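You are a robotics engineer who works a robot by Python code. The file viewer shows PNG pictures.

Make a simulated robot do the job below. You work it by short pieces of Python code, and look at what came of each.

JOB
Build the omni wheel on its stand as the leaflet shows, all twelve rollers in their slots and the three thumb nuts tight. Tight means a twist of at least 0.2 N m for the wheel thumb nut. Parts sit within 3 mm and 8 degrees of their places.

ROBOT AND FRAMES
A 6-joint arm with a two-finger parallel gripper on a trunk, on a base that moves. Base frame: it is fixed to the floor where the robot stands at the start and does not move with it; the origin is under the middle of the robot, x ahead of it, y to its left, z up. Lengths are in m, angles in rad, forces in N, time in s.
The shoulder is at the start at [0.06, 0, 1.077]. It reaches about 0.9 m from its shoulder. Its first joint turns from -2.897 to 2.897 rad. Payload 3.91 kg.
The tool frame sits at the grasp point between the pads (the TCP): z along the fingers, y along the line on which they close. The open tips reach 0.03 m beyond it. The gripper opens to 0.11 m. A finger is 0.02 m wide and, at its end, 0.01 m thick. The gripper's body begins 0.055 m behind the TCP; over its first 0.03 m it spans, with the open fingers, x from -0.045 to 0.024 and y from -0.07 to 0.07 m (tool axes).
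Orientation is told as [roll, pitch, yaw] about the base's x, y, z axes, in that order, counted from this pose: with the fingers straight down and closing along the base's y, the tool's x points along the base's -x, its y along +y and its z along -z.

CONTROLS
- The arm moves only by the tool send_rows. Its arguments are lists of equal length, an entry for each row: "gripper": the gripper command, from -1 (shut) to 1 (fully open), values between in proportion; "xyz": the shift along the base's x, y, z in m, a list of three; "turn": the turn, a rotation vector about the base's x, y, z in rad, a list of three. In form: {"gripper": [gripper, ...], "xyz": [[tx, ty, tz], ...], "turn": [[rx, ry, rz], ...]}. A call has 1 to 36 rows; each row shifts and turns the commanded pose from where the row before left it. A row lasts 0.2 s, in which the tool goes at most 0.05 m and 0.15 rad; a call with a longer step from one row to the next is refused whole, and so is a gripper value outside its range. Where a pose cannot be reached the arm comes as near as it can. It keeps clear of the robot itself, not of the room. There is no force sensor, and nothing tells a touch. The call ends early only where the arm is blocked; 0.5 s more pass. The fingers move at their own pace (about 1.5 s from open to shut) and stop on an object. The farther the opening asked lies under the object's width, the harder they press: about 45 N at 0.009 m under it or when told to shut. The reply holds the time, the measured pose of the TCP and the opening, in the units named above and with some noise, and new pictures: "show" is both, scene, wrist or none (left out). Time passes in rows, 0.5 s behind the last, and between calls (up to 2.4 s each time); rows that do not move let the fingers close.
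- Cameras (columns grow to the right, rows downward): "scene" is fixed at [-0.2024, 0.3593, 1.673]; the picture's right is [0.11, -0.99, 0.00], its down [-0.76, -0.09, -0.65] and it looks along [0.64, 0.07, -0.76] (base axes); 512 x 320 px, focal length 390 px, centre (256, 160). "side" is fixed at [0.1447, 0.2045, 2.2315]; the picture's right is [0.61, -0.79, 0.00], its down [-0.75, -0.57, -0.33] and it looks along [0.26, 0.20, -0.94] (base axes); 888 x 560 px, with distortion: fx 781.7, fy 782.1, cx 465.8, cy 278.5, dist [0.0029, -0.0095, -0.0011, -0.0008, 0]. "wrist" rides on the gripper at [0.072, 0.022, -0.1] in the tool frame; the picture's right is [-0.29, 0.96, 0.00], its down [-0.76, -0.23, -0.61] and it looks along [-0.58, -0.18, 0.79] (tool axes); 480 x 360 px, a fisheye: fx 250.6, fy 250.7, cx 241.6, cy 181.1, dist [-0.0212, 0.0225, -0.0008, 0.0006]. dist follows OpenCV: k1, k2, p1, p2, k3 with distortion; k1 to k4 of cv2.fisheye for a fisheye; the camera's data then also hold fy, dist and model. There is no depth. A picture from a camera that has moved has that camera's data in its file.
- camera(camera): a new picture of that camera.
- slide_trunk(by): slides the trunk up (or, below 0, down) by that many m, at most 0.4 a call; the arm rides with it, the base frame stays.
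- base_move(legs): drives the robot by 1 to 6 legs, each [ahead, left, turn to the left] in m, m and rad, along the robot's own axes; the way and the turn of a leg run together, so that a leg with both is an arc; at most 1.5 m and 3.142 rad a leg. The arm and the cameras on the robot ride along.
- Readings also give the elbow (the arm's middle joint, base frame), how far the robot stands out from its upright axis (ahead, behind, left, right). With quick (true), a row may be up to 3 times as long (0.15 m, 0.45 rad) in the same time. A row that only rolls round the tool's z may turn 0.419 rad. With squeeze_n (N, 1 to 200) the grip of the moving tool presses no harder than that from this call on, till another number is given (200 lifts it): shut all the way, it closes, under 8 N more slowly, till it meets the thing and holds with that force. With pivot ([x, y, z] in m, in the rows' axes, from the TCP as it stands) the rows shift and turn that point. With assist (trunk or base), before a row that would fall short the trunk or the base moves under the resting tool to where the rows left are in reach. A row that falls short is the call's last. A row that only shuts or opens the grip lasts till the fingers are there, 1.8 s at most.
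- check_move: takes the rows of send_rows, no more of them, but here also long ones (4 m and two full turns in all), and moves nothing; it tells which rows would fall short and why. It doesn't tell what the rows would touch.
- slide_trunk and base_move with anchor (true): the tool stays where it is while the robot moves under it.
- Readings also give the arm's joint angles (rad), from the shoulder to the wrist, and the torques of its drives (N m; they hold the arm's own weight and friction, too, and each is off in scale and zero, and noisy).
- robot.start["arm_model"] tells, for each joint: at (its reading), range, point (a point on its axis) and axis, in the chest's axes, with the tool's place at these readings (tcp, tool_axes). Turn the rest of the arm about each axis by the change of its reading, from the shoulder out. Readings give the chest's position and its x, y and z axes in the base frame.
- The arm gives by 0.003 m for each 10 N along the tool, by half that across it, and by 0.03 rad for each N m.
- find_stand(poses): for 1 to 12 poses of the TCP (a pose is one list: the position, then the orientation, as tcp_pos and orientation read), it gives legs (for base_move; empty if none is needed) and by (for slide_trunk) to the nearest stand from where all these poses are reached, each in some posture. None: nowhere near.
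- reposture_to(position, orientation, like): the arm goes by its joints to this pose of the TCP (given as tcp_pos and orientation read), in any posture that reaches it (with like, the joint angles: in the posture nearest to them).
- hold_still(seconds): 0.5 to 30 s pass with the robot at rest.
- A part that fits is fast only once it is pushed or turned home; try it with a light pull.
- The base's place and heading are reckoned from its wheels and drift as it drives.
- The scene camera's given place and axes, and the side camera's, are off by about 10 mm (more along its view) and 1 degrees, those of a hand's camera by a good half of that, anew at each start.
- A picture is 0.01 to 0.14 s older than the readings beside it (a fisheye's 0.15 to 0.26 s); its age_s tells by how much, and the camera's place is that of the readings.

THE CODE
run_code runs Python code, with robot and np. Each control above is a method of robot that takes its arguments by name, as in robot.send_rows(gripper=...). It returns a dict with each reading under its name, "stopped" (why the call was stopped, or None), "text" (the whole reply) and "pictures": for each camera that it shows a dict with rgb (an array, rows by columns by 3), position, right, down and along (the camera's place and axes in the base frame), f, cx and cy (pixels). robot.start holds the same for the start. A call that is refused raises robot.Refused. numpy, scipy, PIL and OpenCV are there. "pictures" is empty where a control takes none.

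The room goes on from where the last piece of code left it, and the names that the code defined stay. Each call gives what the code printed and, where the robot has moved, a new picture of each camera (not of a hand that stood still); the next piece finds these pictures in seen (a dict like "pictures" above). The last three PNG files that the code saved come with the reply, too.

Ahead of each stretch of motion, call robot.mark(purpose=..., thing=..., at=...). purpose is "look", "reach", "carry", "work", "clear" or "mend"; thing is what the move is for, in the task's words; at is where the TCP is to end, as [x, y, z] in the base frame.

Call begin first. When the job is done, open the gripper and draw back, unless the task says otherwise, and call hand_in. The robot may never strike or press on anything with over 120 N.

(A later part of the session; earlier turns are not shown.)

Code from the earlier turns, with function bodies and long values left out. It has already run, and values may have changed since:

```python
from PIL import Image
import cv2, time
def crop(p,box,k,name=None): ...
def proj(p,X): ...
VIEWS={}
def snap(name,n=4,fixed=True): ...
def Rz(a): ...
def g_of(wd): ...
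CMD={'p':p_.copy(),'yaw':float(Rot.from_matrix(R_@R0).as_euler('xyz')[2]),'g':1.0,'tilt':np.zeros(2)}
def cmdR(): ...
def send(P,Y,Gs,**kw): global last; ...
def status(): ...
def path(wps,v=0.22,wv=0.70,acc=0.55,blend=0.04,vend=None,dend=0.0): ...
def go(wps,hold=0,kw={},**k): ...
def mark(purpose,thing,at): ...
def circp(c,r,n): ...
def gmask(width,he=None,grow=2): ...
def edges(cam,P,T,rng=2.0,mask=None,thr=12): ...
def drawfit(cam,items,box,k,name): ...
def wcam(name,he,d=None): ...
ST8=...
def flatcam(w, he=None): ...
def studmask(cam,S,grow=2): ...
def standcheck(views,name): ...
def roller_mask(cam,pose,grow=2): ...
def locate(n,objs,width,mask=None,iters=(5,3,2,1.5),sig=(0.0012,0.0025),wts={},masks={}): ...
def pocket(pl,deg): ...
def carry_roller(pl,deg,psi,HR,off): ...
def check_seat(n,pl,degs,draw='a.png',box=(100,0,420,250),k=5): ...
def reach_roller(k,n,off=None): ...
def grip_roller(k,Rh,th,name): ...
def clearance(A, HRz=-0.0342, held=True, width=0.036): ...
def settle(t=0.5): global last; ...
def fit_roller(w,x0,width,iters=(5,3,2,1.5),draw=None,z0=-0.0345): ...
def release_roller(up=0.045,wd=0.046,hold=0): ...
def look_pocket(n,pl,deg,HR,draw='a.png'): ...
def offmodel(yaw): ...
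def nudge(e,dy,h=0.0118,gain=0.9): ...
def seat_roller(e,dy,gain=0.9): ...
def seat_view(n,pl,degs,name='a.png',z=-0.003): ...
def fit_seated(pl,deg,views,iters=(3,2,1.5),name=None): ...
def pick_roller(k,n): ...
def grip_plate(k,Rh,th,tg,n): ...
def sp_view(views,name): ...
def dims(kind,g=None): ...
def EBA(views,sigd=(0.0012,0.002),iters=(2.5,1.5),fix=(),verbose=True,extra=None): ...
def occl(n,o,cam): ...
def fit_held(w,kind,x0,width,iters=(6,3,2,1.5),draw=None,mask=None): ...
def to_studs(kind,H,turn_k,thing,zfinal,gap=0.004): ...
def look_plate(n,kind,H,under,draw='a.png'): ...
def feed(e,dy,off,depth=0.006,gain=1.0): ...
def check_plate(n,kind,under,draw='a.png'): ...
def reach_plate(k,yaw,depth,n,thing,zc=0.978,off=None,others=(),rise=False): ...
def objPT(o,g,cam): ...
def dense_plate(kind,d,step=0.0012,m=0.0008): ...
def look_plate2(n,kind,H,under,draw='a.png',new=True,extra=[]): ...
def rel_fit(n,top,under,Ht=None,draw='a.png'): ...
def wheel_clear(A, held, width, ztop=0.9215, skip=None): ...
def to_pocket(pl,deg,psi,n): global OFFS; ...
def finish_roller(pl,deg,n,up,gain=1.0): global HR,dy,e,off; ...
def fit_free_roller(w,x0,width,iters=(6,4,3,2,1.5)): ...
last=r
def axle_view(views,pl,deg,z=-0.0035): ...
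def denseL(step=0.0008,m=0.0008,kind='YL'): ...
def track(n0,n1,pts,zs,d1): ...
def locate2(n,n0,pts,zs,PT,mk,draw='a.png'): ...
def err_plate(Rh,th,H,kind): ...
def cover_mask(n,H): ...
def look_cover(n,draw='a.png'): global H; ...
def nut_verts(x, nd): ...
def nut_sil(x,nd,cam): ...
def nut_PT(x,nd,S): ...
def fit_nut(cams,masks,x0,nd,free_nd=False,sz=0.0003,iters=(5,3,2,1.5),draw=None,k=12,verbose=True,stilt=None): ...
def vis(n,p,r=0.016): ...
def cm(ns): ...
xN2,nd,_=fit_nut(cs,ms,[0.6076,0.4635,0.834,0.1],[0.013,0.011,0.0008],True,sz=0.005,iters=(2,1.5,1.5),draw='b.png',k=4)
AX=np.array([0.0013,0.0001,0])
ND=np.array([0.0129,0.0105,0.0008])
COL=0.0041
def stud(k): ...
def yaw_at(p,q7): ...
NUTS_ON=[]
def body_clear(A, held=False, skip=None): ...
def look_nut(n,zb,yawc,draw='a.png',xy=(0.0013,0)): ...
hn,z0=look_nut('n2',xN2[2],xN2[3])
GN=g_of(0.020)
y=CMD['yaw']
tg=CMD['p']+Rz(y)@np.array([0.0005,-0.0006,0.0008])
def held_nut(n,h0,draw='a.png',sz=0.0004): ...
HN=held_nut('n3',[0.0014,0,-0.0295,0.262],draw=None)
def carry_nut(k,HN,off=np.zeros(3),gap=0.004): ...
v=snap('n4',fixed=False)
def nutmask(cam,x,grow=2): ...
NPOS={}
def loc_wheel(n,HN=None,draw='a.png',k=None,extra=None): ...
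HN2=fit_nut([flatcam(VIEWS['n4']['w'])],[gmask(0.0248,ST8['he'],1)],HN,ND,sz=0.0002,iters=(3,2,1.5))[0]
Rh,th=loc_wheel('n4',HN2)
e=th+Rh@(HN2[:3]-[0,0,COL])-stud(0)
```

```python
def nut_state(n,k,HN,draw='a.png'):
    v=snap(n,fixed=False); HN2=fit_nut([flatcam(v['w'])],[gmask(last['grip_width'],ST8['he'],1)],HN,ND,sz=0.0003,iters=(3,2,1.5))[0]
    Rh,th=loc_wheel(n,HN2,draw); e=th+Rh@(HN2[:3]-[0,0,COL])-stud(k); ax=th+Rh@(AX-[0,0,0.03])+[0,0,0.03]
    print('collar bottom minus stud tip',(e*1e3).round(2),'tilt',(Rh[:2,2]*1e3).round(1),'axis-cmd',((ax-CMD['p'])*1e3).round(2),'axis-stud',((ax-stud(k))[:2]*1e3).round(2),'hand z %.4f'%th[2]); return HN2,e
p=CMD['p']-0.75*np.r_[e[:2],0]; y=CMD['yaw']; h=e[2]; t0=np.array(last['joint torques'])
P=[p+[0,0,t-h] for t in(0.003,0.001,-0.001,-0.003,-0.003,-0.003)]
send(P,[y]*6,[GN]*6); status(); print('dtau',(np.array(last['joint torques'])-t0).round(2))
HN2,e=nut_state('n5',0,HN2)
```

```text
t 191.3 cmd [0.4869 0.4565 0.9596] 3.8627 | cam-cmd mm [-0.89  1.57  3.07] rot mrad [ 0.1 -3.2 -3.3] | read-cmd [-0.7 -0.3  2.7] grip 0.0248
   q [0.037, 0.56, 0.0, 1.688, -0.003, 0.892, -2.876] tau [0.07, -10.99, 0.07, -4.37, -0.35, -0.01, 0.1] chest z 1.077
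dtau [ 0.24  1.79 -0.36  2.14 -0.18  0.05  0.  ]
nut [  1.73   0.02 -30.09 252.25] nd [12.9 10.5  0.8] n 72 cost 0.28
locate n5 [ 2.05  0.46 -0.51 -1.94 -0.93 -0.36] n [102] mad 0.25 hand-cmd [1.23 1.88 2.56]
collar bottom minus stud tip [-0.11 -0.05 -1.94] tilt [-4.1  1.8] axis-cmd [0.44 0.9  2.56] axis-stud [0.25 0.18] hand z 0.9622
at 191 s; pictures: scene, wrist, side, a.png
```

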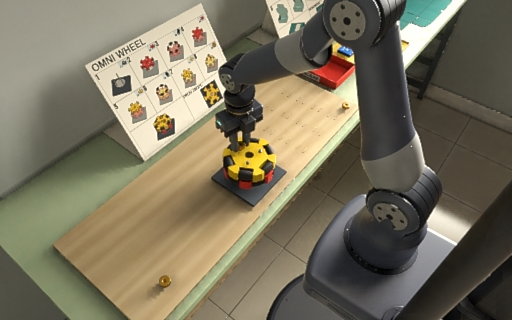

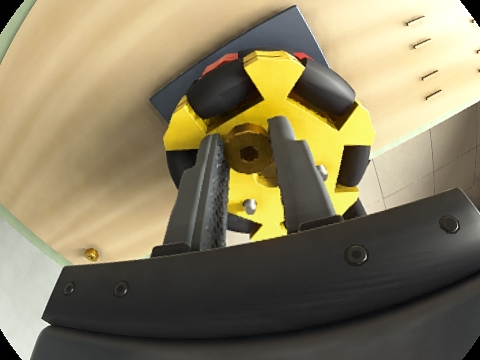

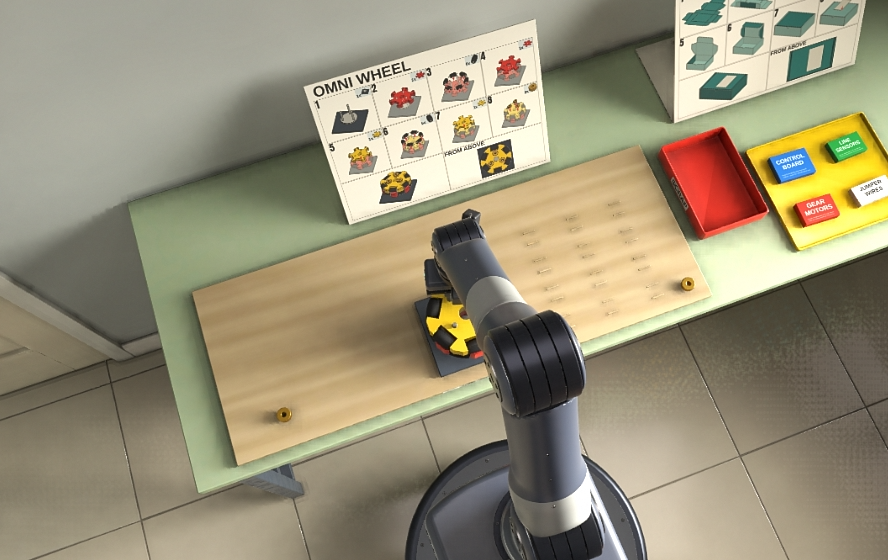

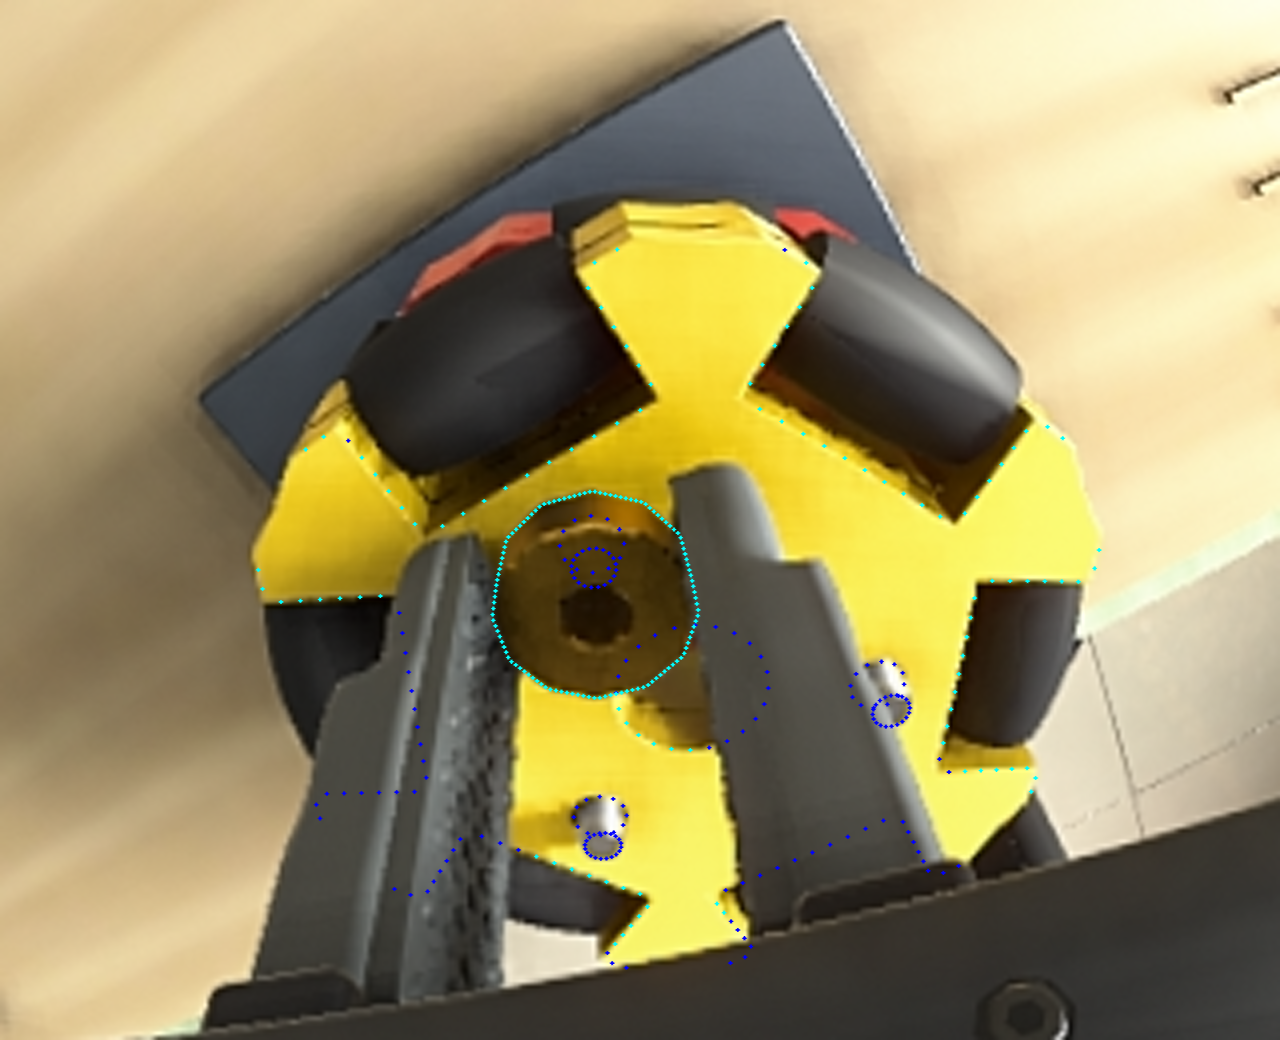

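```python
def roll_steps(a,first=0.14,lastq=0.16,mx=0.415):
    s=np.sign(a); a=abs(a)
    if a<=first+lastq: return [s*a/2]*2
    n=int(np.ceil((a-first-lastq)/mx)); return [s*first]+[s*(a-first-lastq)/n]*n+[s*lastq]
def stroke(a,g,shift=(0,0,0),hold=0):
    st=roll_steps(a,first=0.14,lastq=0.225 if abs(a)>5 else 0.16); Y=CMD['yaw']+np.cumsum(st); p=CMD['p']+np.array(shift)
    return [np.r_[p,y,g] for y in Y]+[np.r_[p,Y[-1],g]]*hold
def run(A): A=np.array(A); r=send(A[:,:3],A[:,3],A[:,4]); status(); return r
mark('work','wheel thumb nut',CMD['p']+[0,0,-0.003])
YW=CMD['yaw']; run(stroke(-11*np.pi/6,GN,(0,0,-0.0008),hold=2))
HN2,e=nut_state('n6',0,HN2)
```

```text
t 194.8 cmd [0.4869 0.4565 0.9588] -1.8969 | cam-cmd mm [-0.5   1.55  0.77] rot mrad [ 4.8 -0.7  2.3] | read-cmd [-1.5 -0.3  1.6] grip 0.0248
   q [0.038, 0.56, 0.0, 1.693, 0.003, 0.885, 2.871] tau [0.73, -12.18, 0.33, -4.39, -0.47, 0.38, 0.05] chest z 1.0769
nut [  1.68  -0.01 -30.12 255.8 ] nd [12.9 10.5  0.8] n 58 cost 0.44
locate n6 [ 0.89  1.21  0.91 -3.29  3.22 10.49] n [100] mad 0.25 hand-cmd [0.67 2.11 1.97]
collar bottom minus stud tip [-0.13 -0.16 -3.36] tilt [ 2.6 -1.5] axis-cmd [0.29 0.89 1.97] axis-stud [0.1  0.17] hand z 0.9608
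at 195 s; pictures: scene, wrist, side, a.png
```

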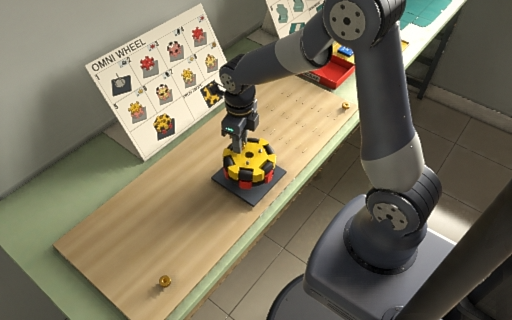

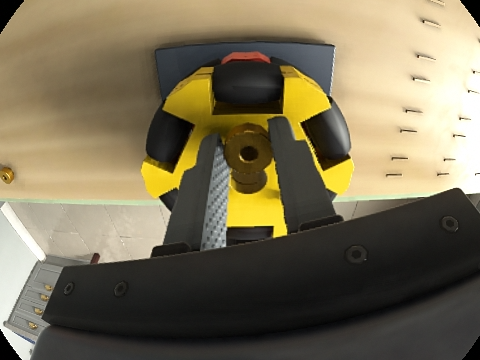

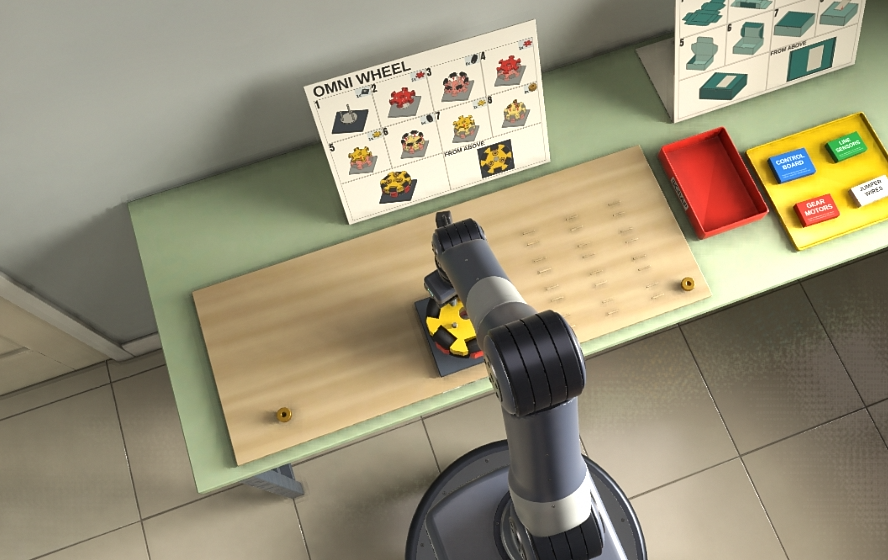

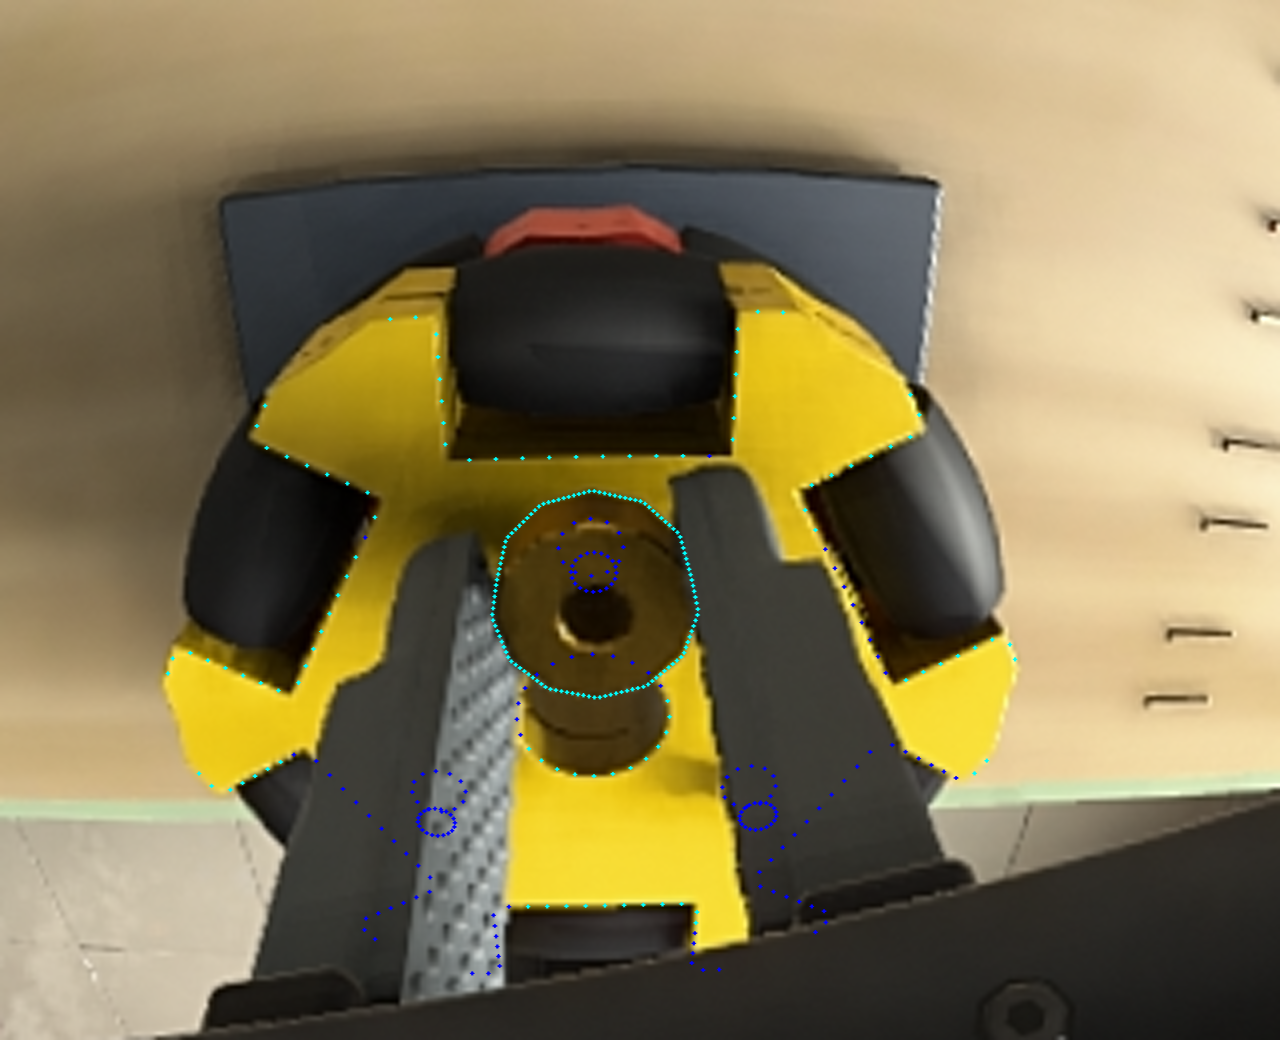

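```python
GO=g_of(0.033)
def cycle(back,fwd,dz,g=None,hold=2,dxy=(0,0)):
    g=GN if g is None else g
    p=CMD['p'].copy(); y=CMD['yaw']; A=[np.r_[p,y,GO]]; p=p+np.r_[dxy,0]
    for a in roll_steps(back,0.14,0.225 if back>5 else 0.16): y+=a; A.append(np.r_[p,y,GO])
    A+=[np.r_[p,y,GO],np.r_[p,y,g]]; p=p+[0,0,dz]
    for a in roll_steps(-fwd,0.14,0.225 if fwd>5 else 0.16): y+=a; A.append(np.r_[p,y,g])
    A+=[A[-1]]*hold; return run(A)
FULL=11*np.pi/6
cycle(FULL,FULL,-0.0008)
def nut_state(n,k,HN,draw='a.png',dz=0):
    # nut's height from its outline, with its axis taken to be the stud's
    v=snap(n,fixed=False); c=flatcam(v['w']); HN2=fit_nut([c],[gmask(last['grip_width'],ST8['he'],1)],HN+[0,0,dz,0],ND,sz=0.001,iters=(4,3,2,1.5),verbose=False)[0]
    Rh,th=loc_wheel(n,HN2,draw); cen=th+Rh@(HN2[:3]+[0,0,0.005]); cp=wcam(n,ST8['he'],ST8['d'+n])['position']; d=cen-cp; t=((stud(k)-cp)[:2]@d[:2])/(d[:2]@d[:2]); cen2=cp+t*d
    ax=th+Rh@(AX-[0,0,0.03])+[0,0,0.03]; zb=lambda c:(c[2]-0.005-COL-0.9223)*1e3
    print('nut in hand',(HN2*1e3).round(2),'gap under collar: by size %.2f, on the stud axis %.2f'%(zb(cen),zb(cen2)),'nut-stud',((cen-stud(k))[:2]*1e3).round(2),'axis-cmd',((ax-CMD['p'])*1e3).round(2),'axis-stud',((ax-stud(k))[:2]*1e3).round(2),'hand z %.4f'%th[2])
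    return HN2,np.r_[ax[:2]-stud(k)[:2],zb(cen2)*1e-3]
HN2,e=nut_state('n7',0,HN2)
```

```text
t 202.6 cmd [0.4869 0.4565 0.958 ] -1.8969 | cam-cmd mm [-2.13 -0.07  1.03] rot mrad [0.7 1.9 2.7] | read-cmd [-0.8  0.1 -0. ] grip 0.0248
   q [0.038, 0.564, 0.0, 1.695, 0.003, 0.881, 2.871] tau [0.73, -10.64, 0.36, -4.31, -0.48, 0.27, 0.09] chest z 1.077
locate n7 [ 1.99  2.03 -0.18 -1.21  2.26 14.19] n [97] mad 0.25 hand-cmd [0.42 1.36 1.  ]
nut in hand [  0.69   0.06 -29.21 290.12] gap under collar: by size 3.40, on the stud axis 3.50 nut-stud [-0.02 -0.06] axis-cmd [-0.    0.07  1.  ] axis-stud [-0.19 -0.65] hand z 0.9590
at 203 s; pictures: scene, wrist, side, a.png
```

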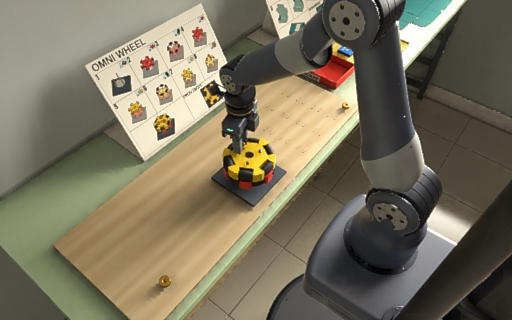

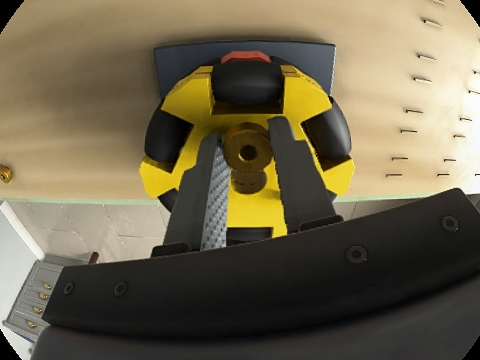

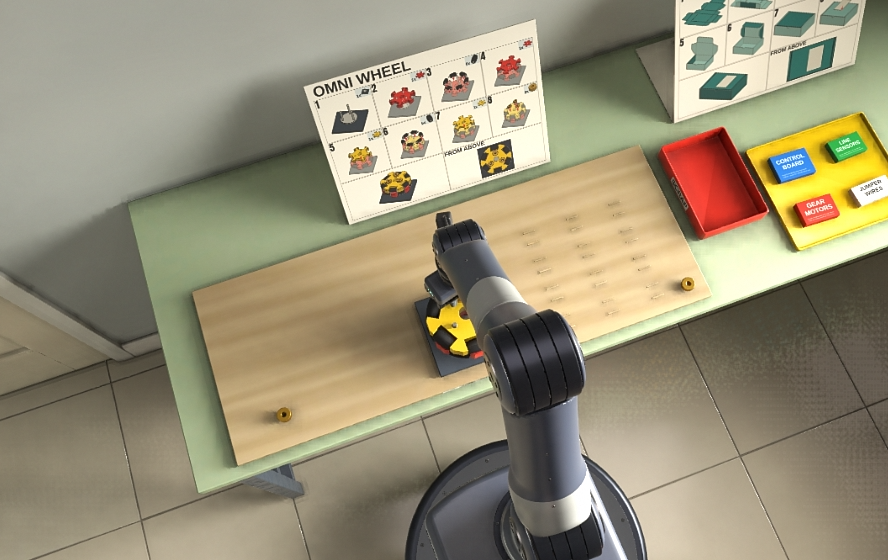

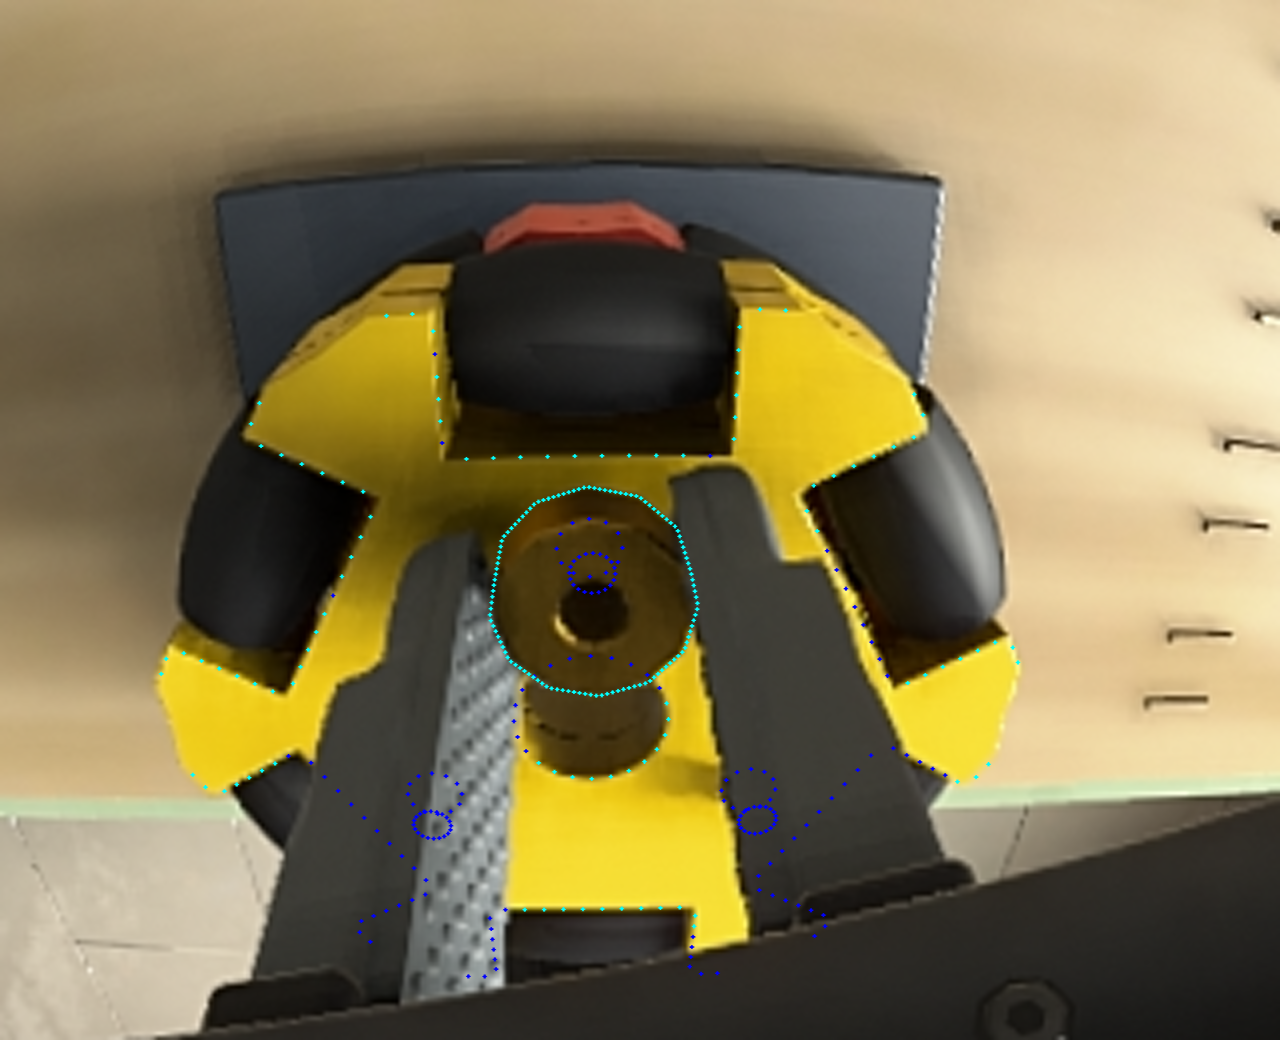

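```python
cycle(FULL,FULL,-0.0008,dxy=(0.0001,0.0003))
HN2,e=nut_state('n8',0,HN2,draw=None)
assert e[2]>0.0016 and abs(last['joint torques'][6]-0.09)<0.15
cycle(FULL,FULL,-0.001)
HN2,e=nut_state('n9',0,HN2)
```

```text
t 210.4 cmd [0.487  0.4568 0.9572] -1.8969 | cam-cmd mm [-1.64 -0.43 -0.5 ] rot mrad [-3.4  0.1 -5.3] | read-cmd [-0.9 -0.4 -0.5] grip 0.0248
   q [0.038, 0.569, 0.0, 1.693, -0.002, 0.881, 2.882] tau [1.08, -13.2, -0.14, -6.3, -0.65, -0.22, 0.14] chest z 1.0769
locate n8 [ 1.42  1.69 -0.05 -1.37  2.   10.43] n [98] mad 0.19 hand-cmd [ 0.16  0.77 -0.41]
nut in hand [  0.42   0.01 -28.37 274.91] gap under collar: by size 2.03, on the stud axis 2.35 nut-stud [-0.1  -0.16] axis-cmd [-0.22 -0.64 -0.4 ] axis-stud [-0.3  -1.06] hand z 0.9568
t 218.2 cmd [0.487  0.4568 0.9562] -1.8969 | cam-cmd mm [-1.77 -0.71  0.1 ] rot mrad [-1.6  0.4 -3.7] | read-cmd [-1.  -0.7  0.2] grip 0.0244
   q [0.037, 0.569, 0.0, 1.695, 0.0, 0.88, 2.88] tau [-0.72, -12.27, 0.2, -6.59, -0.05, -0.46, 0.12] chest z 1.077
locate n9 [ 1.22  1.82 -0.03 -0.95  2.56 14.94] n [99] mad 0.24 hand-cmd [0.03 0.5  0.21]
nut in hand [  0.06   0.02 -29.   254.29] gap under collar: by size 1.02, on the stud axis 1.21 nut-stud [-0.13 -0.05] axis-cmd [-0.37 -0.84  0.21] axis-stud [-0.46 -1.26] hand z 0.9564
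at 218 s; pictures: scene, wrist, side, a.png
```

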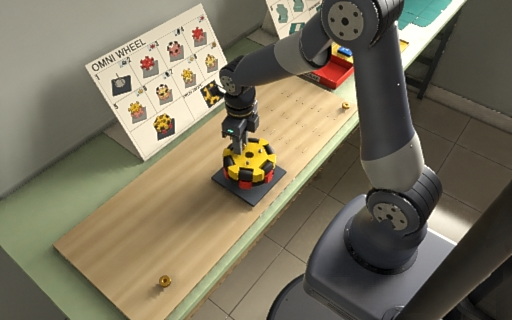

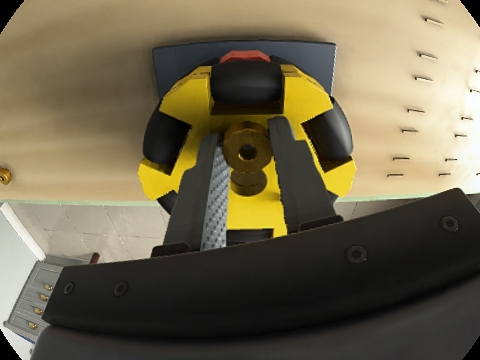

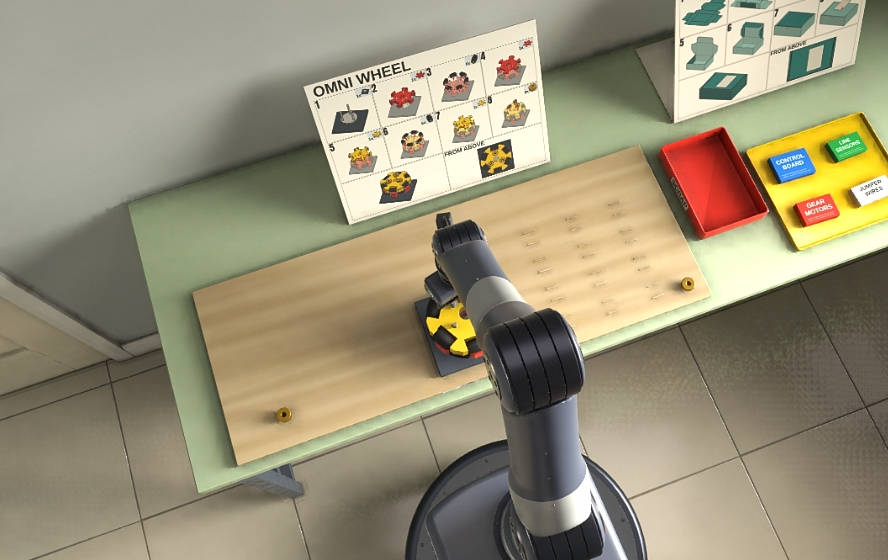

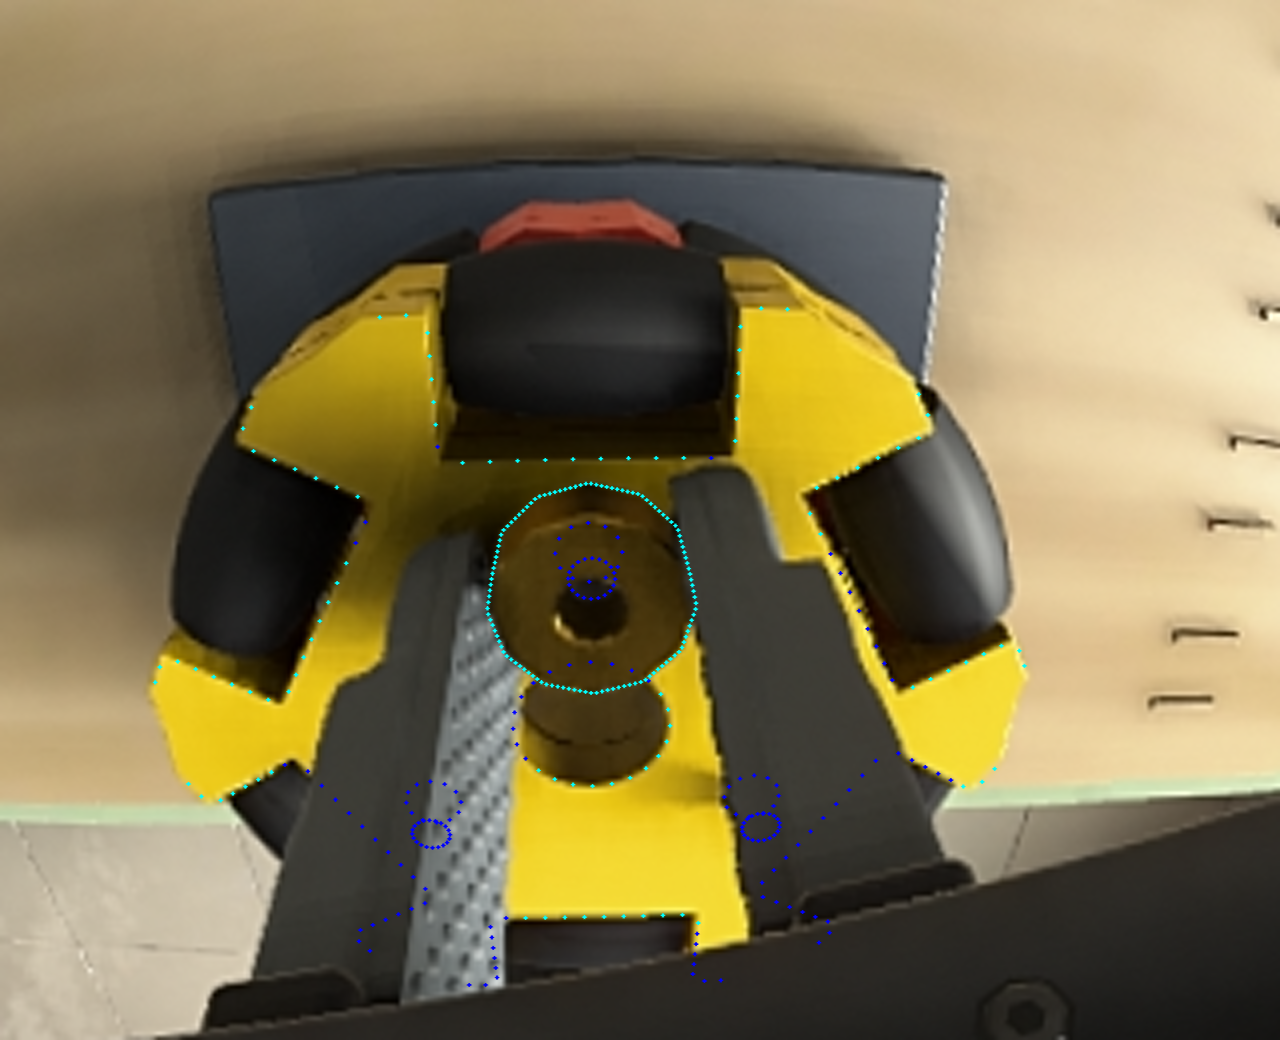

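```python
def step_turn(a,g=None):
    global last
    g=CMD['g'] if g is None else g
    r=robot.send_rows(gripper=[float(g)],xyz=[[0.,0.,0.]],turn=[[0.,0.,float(-a)]],show='none'); last=r
    CMD['yaw']-=a; CMD['g']=float(g); CMD['R']=cmdR()
    if r['stopped']: print(r['text']); raise RuntimeError('stopped')
    return r['joint torques'][6],r['joint angles'][6],r['grip_width'],r['time_s']
def creep(ymin,a=0.25,thr=0.33):
    while CMD['yaw']>ymin+1e-6:
        tq,q7,w,t=step_turn(min(a,CMD['yaw']-ymin)); print('t',t,'turned %.2f'%(YW-CMD['yaw']),'q7',q7,'tau7',tq,'w',w)
        if abs(tq-0.09)>thr: return True
    return False
cycle(FULL,2.5,-0.0004,hold=0,dxy=(0.0003,0.0010))
if abs(last['joint torques'][6]-0.09)<0.4: hit=creep(YW-FULL); print(hit)
```

```text
t 224.5 cmd [0.4873 0.4578 0.9558] 1.3627 | cam-cmd mm [-0.3   0.01 -1.02] rot mrad [ 3.8 -1.  13.6] | read-cmd [-1.7 -0.5 -0.2] grip 0.0249
   q [0.037, 0.571, 0.0, 1.695, 0.002, 0.873, -0.394] tau [0.34, -12.31, 0.14, -5.28, 0.11, -0.02, 0.32] chest z 1.0769
t 225.1 turned 2.75 q7 -0.136 tau7 0.17 w 0.0248
t 225.7 turned 3.00 q7 0.112 tau7 0.34 w 0.0248
t 226.3 turned 3.25 q7 0.368 tau7 0.2 w 0.0249
t 226.9 turned 3.50 q7 0.611 tau7 0.41 w 0.0245
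t 227.5 turned 3.75 q7 0.862 tau7 0.23 w 0.0251
t 228.3 turned 4.00 q7 1.114 tau7 0.42 w 0.0245
t 228.8 turned 4.25 q7 1.361 tau7 0.28 w 0.025
t 229.4 turned 4.50 q7 1.602 tau7 0.31 w 0.0248
t 230.0 turned 4.75 q7 1.857 tau7 0.19 w 0.0248
t 230.6 turned 5.00 q7 2.108 tau7 0.22 w 0.0246
t 231.1 turned 5.25 q7 2.365 tau7 0.33 w 0.025
t 231.7 turned 5.50 q7 2.608 tau7 0.26 w 0.0248
t 232.4 turned 5.75 q7 2.861 tau7 0.31 w 0.0251
t 232.8 turned 5.76 q7 2.873 tau7 0.26 w 0.0251
False
at 233 s; pictures: scene, wrist, side
```

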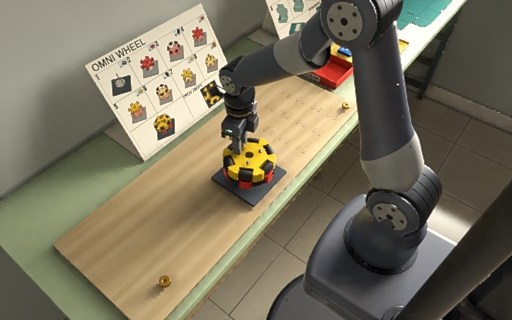

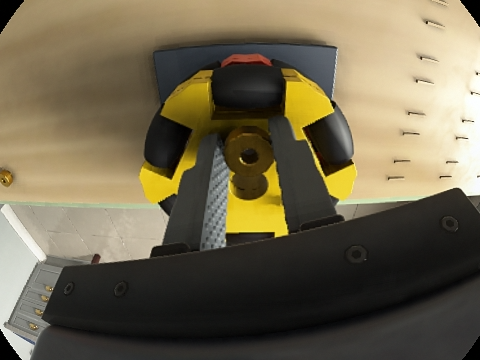

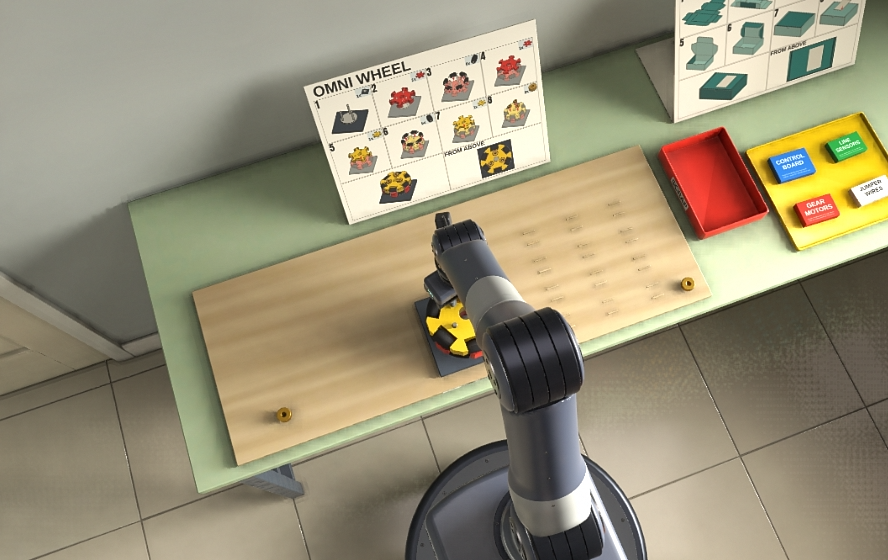

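```python
HN2,e=nut_state('n10',0,HN2)
ims=[crop(VIEWS[n]['w']['rgb']**0.7*5.5,(215,112,285,182),6) for n in('n6','n7','n8','n9','n10')]
Image.fromarray(np.hstack(ims)).save('b.png')
```

```text
locate n10 [1.15 1.59 0.95 4.41 1.59 5.76] n [92] mad 0.23 hand-cmd [ 0.38  1.56 -0.41]
nut in hand [  2.18  -0.02 -28.16 456.79] gap under collar: by size 0.84, on the stud axis 0.89 nut-stud [-0.14  0.05] axis-cmd [ 0.03  0.27 -0.41] axis-stud [0.24 0.85] hand z 0.9554
at 233 s; pictures: a.png
```

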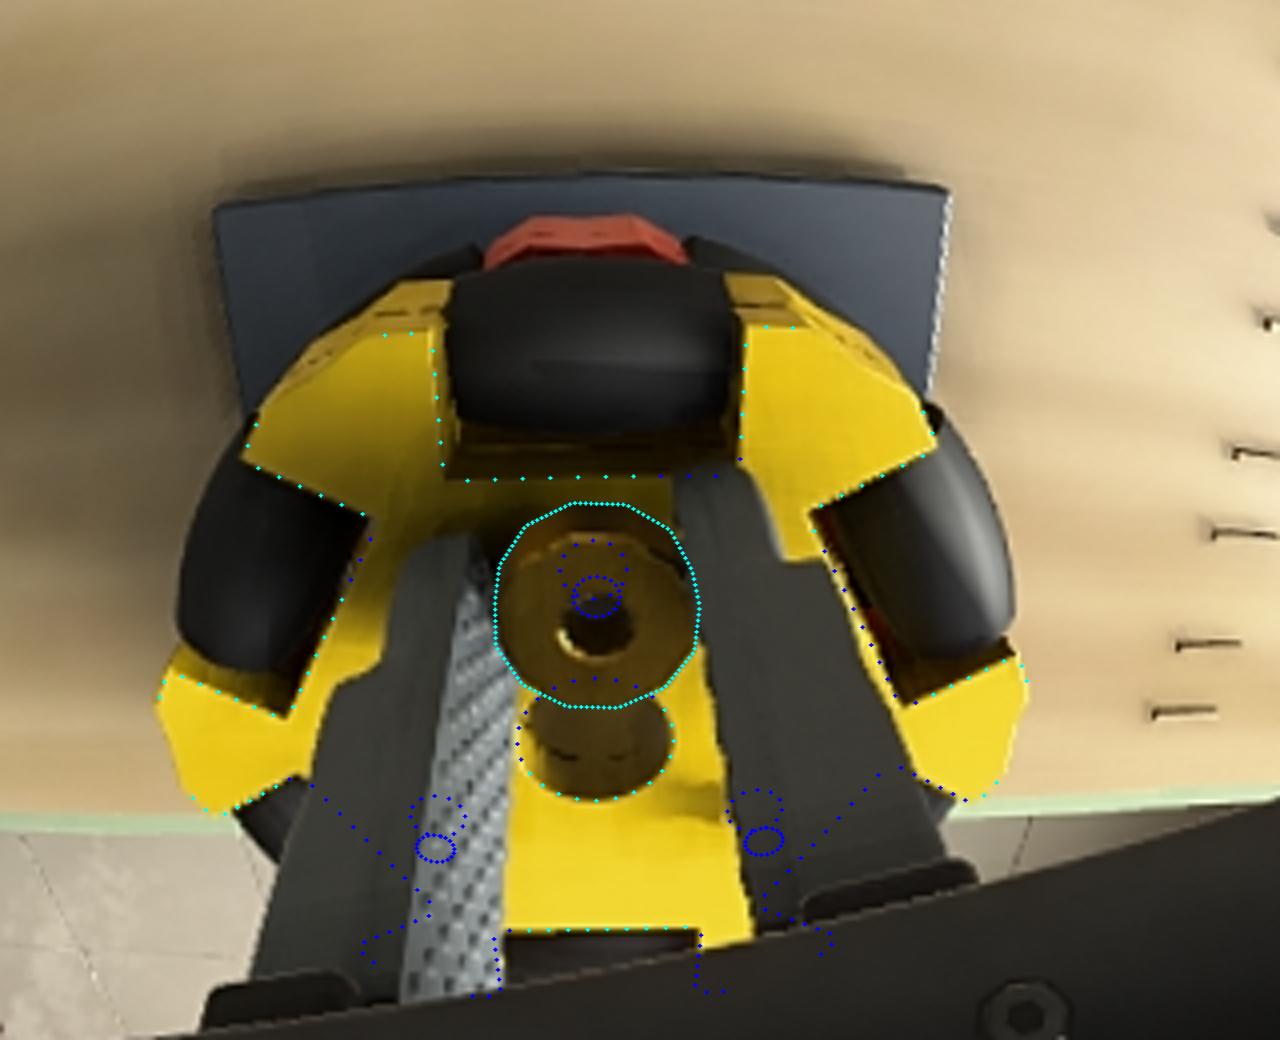

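```python
p=CMD['p'].copy(); y=CMD['yaw']; back=HN2[3]-np.pi/12+np.pi/6; p2=p+[-0.0001,-0.0005,0]
run([np.r_[p,y,GO],np.r_[p2,y+0.14,GO],np.r_[p2,y+back-0.17,GO],np.r_[p2,y+back,GO],np.r_[p2,y+back,GO],np.r_[p2,y+back,g_of(0.012)]])
y1=CMD['yaw']
for i in range(8):
    tq,q7,w,t=step_turn(0.06); print('t',t,'turned %.2f'%(y1-CMD['yaw']),'q7',q7,'tau7',tq,'w',w)
    if tq>0.56: break
```

```text
t 234.7 cmd [0.4872 0.4573 0.9558] -1.1783 | cam-cmd mm [-0.29 -1.2  -1.45] rot mrad [-2.2 -0.1  2.6] | read-cmd [-1.3 -0.6 -0.6] grip 0.0241
   q [0.037, 0.572, 0.0, 1.693, -0.002, 0.876, 2.157] tau [-0.67, -13.04, 0.3, -7.46, -0.08, -0.41, 0.17] chest z 1.0769
t 235.3 turned 0.06 q7 2.206 tau7 0.58 w 0.0241
at 235 s; pictures: scene, wrist, side
```

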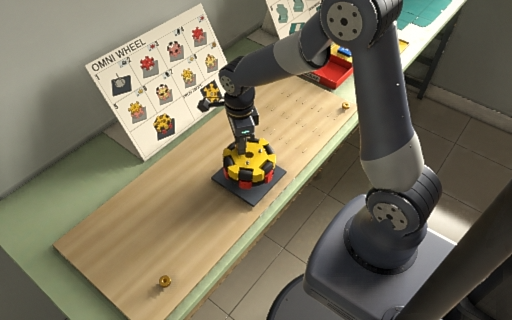

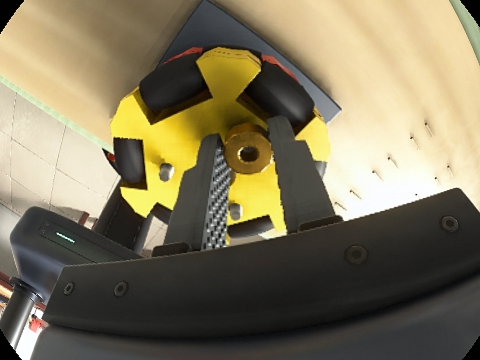

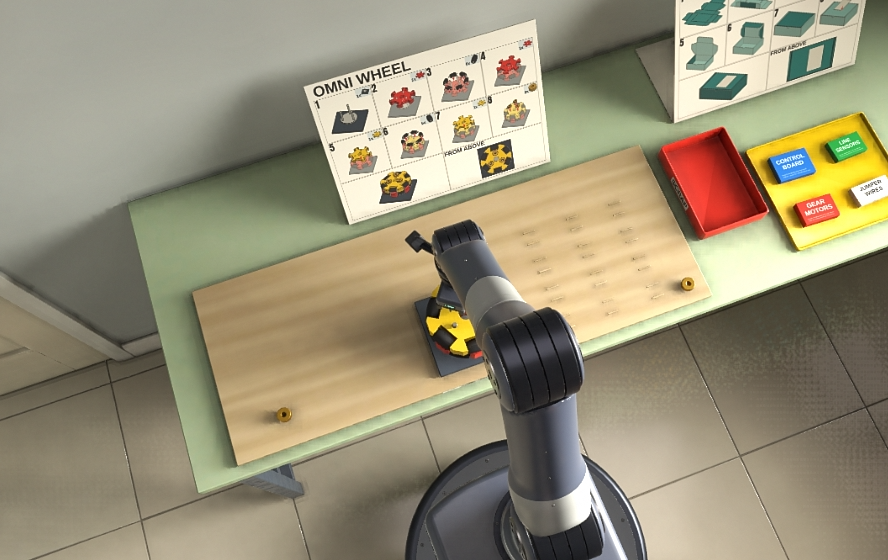

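```python
settle(0.5)
HN2,e=nut_state('n11',0,np.r_[0.0015,0,-0.028,0.27])
```

```text
t 235.8 q [0.037, 0.572, 0.0, 1.693, -0.002, 0.878, 2.21] tau [0.28, -13.37, 0.51, -6.13, -0.21, -0.3, 0.38] grip 0.0241
locate n11 [0.38 1.6  1.32 1.3  0.12 2.94] n [97] mad 0.15 hand-cmd [-0.58  0.86 -0.07]
nut in hand [  0.95  -0.19 -28.67 254.09] gap under collar: by size 0.68, on the stud axis 0.77 nut-stud [-0.3  -0.08] axis-cmd [-0.02 -0.41 -0.06] axis-stud [ 0.1  -0.33] hand z 0.9557
at 236 s; pictures: scene, wrist, side, a.png
```

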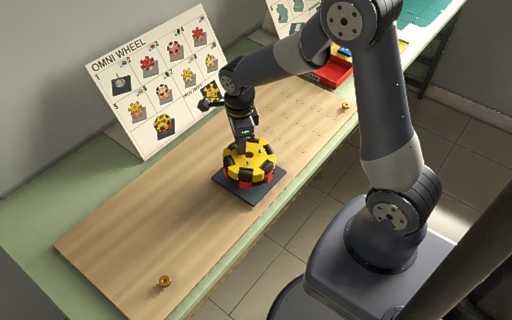

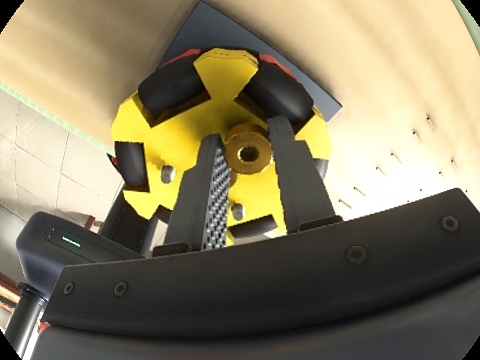

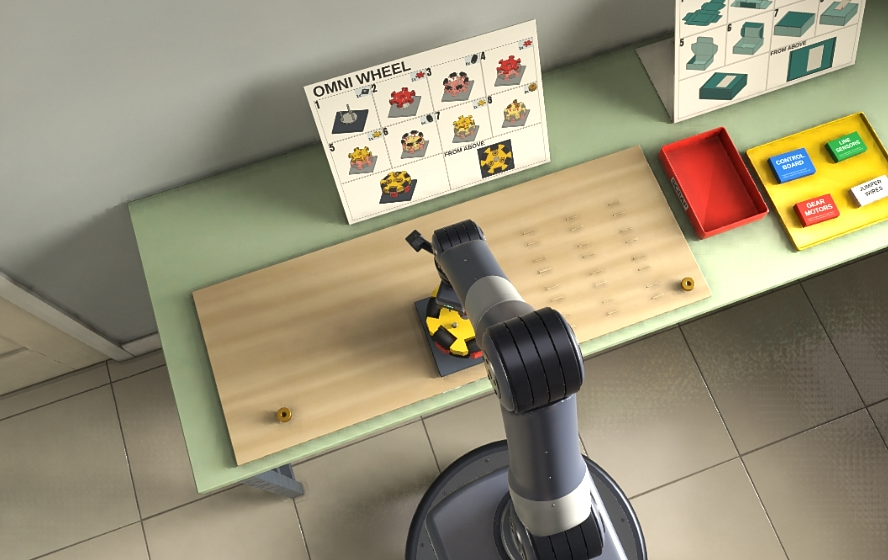

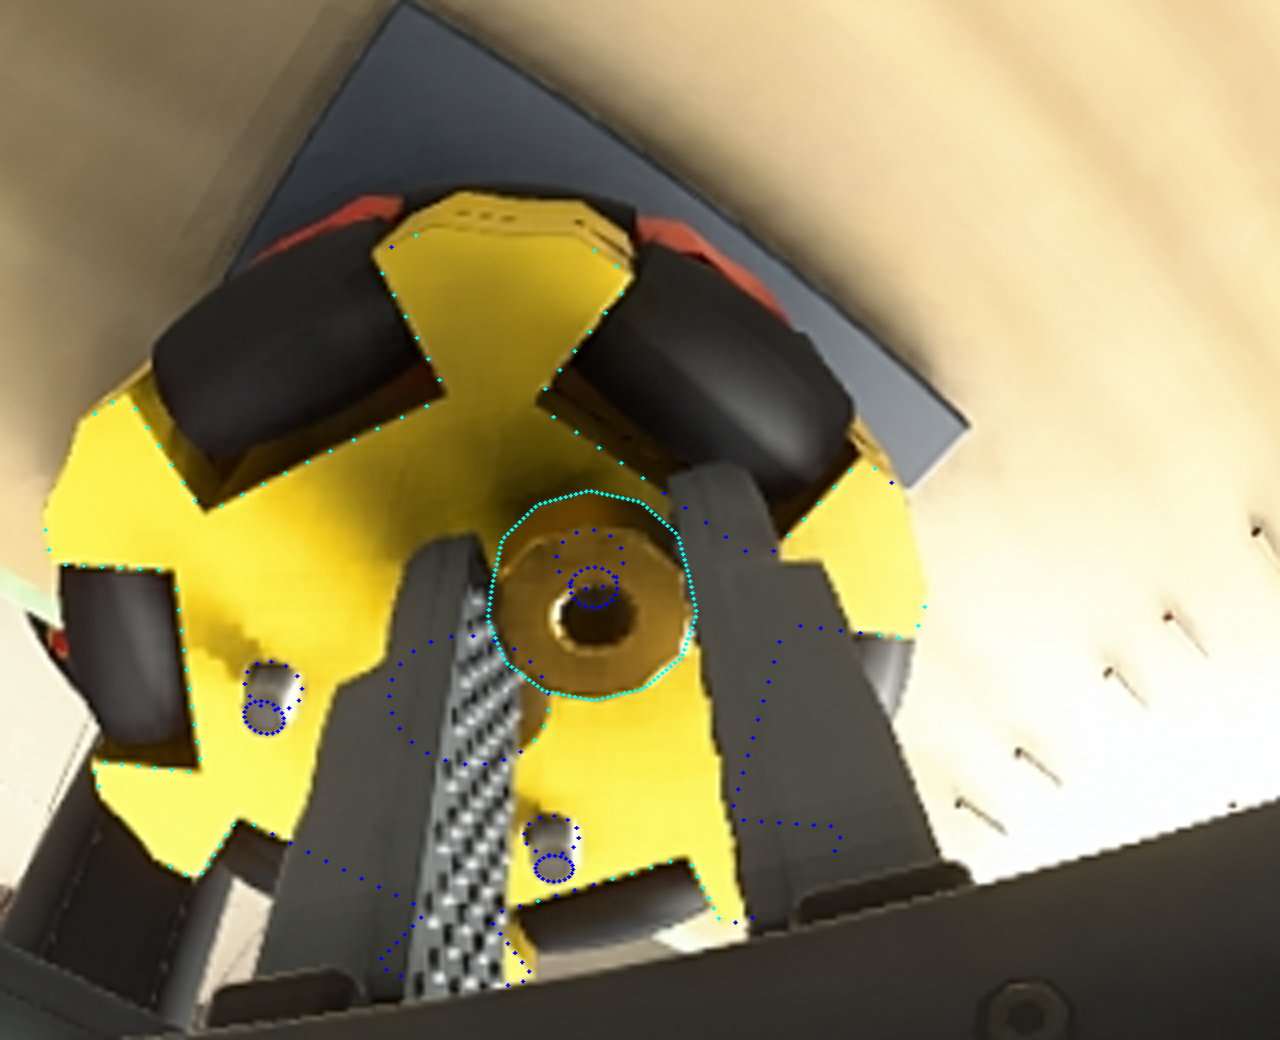

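```python
tq,q7,w,t=step_turn(0.06); print('t',t,'turned %.2f'%(y1-CMD['yaw']),'q7',q7,'tau7',tq,'w',w)
settle(0.5)
HN2,e=nut_state('n12',0,HN2,draw=None)
ims=[crop(VIEWS[n]['w']['rgb']**0.8*3.2,(215,117,285,187),12) for n in('n11','n12')]
Image.fromarray(np.hstack(ims)).save('a.png')
```

```text
t 236.2 turned 0.12 q7 2.264 tau7 0.54 w 0.0241
t 236.7 q [0.037, 0.572, 0.0, 1.693, -0.002, 0.88, 2.269] tau [0.75, -13.01, 0.59, -6.38, 0.18, 0.14, 0.27] grip 0.0241
locate n12 [-0.24  1.47  0.82  1.33 -1.54  3.69] n [99] mad 0.19 hand-cmd [-0.5   0.79 -0.05]
nut in hand [  0.79  -0.07 -28.55 291.54] gap under collar: by size 0.81, on the stud axis 0.81 nut-stud [-0.21 -0.  ] axis-cmd [-0.01 -0.55 -0.05] axis-stud [ 0.1  -0.47] hand z 0.9558
at 237 s; pictures: scene, wrist, side, a.png
```

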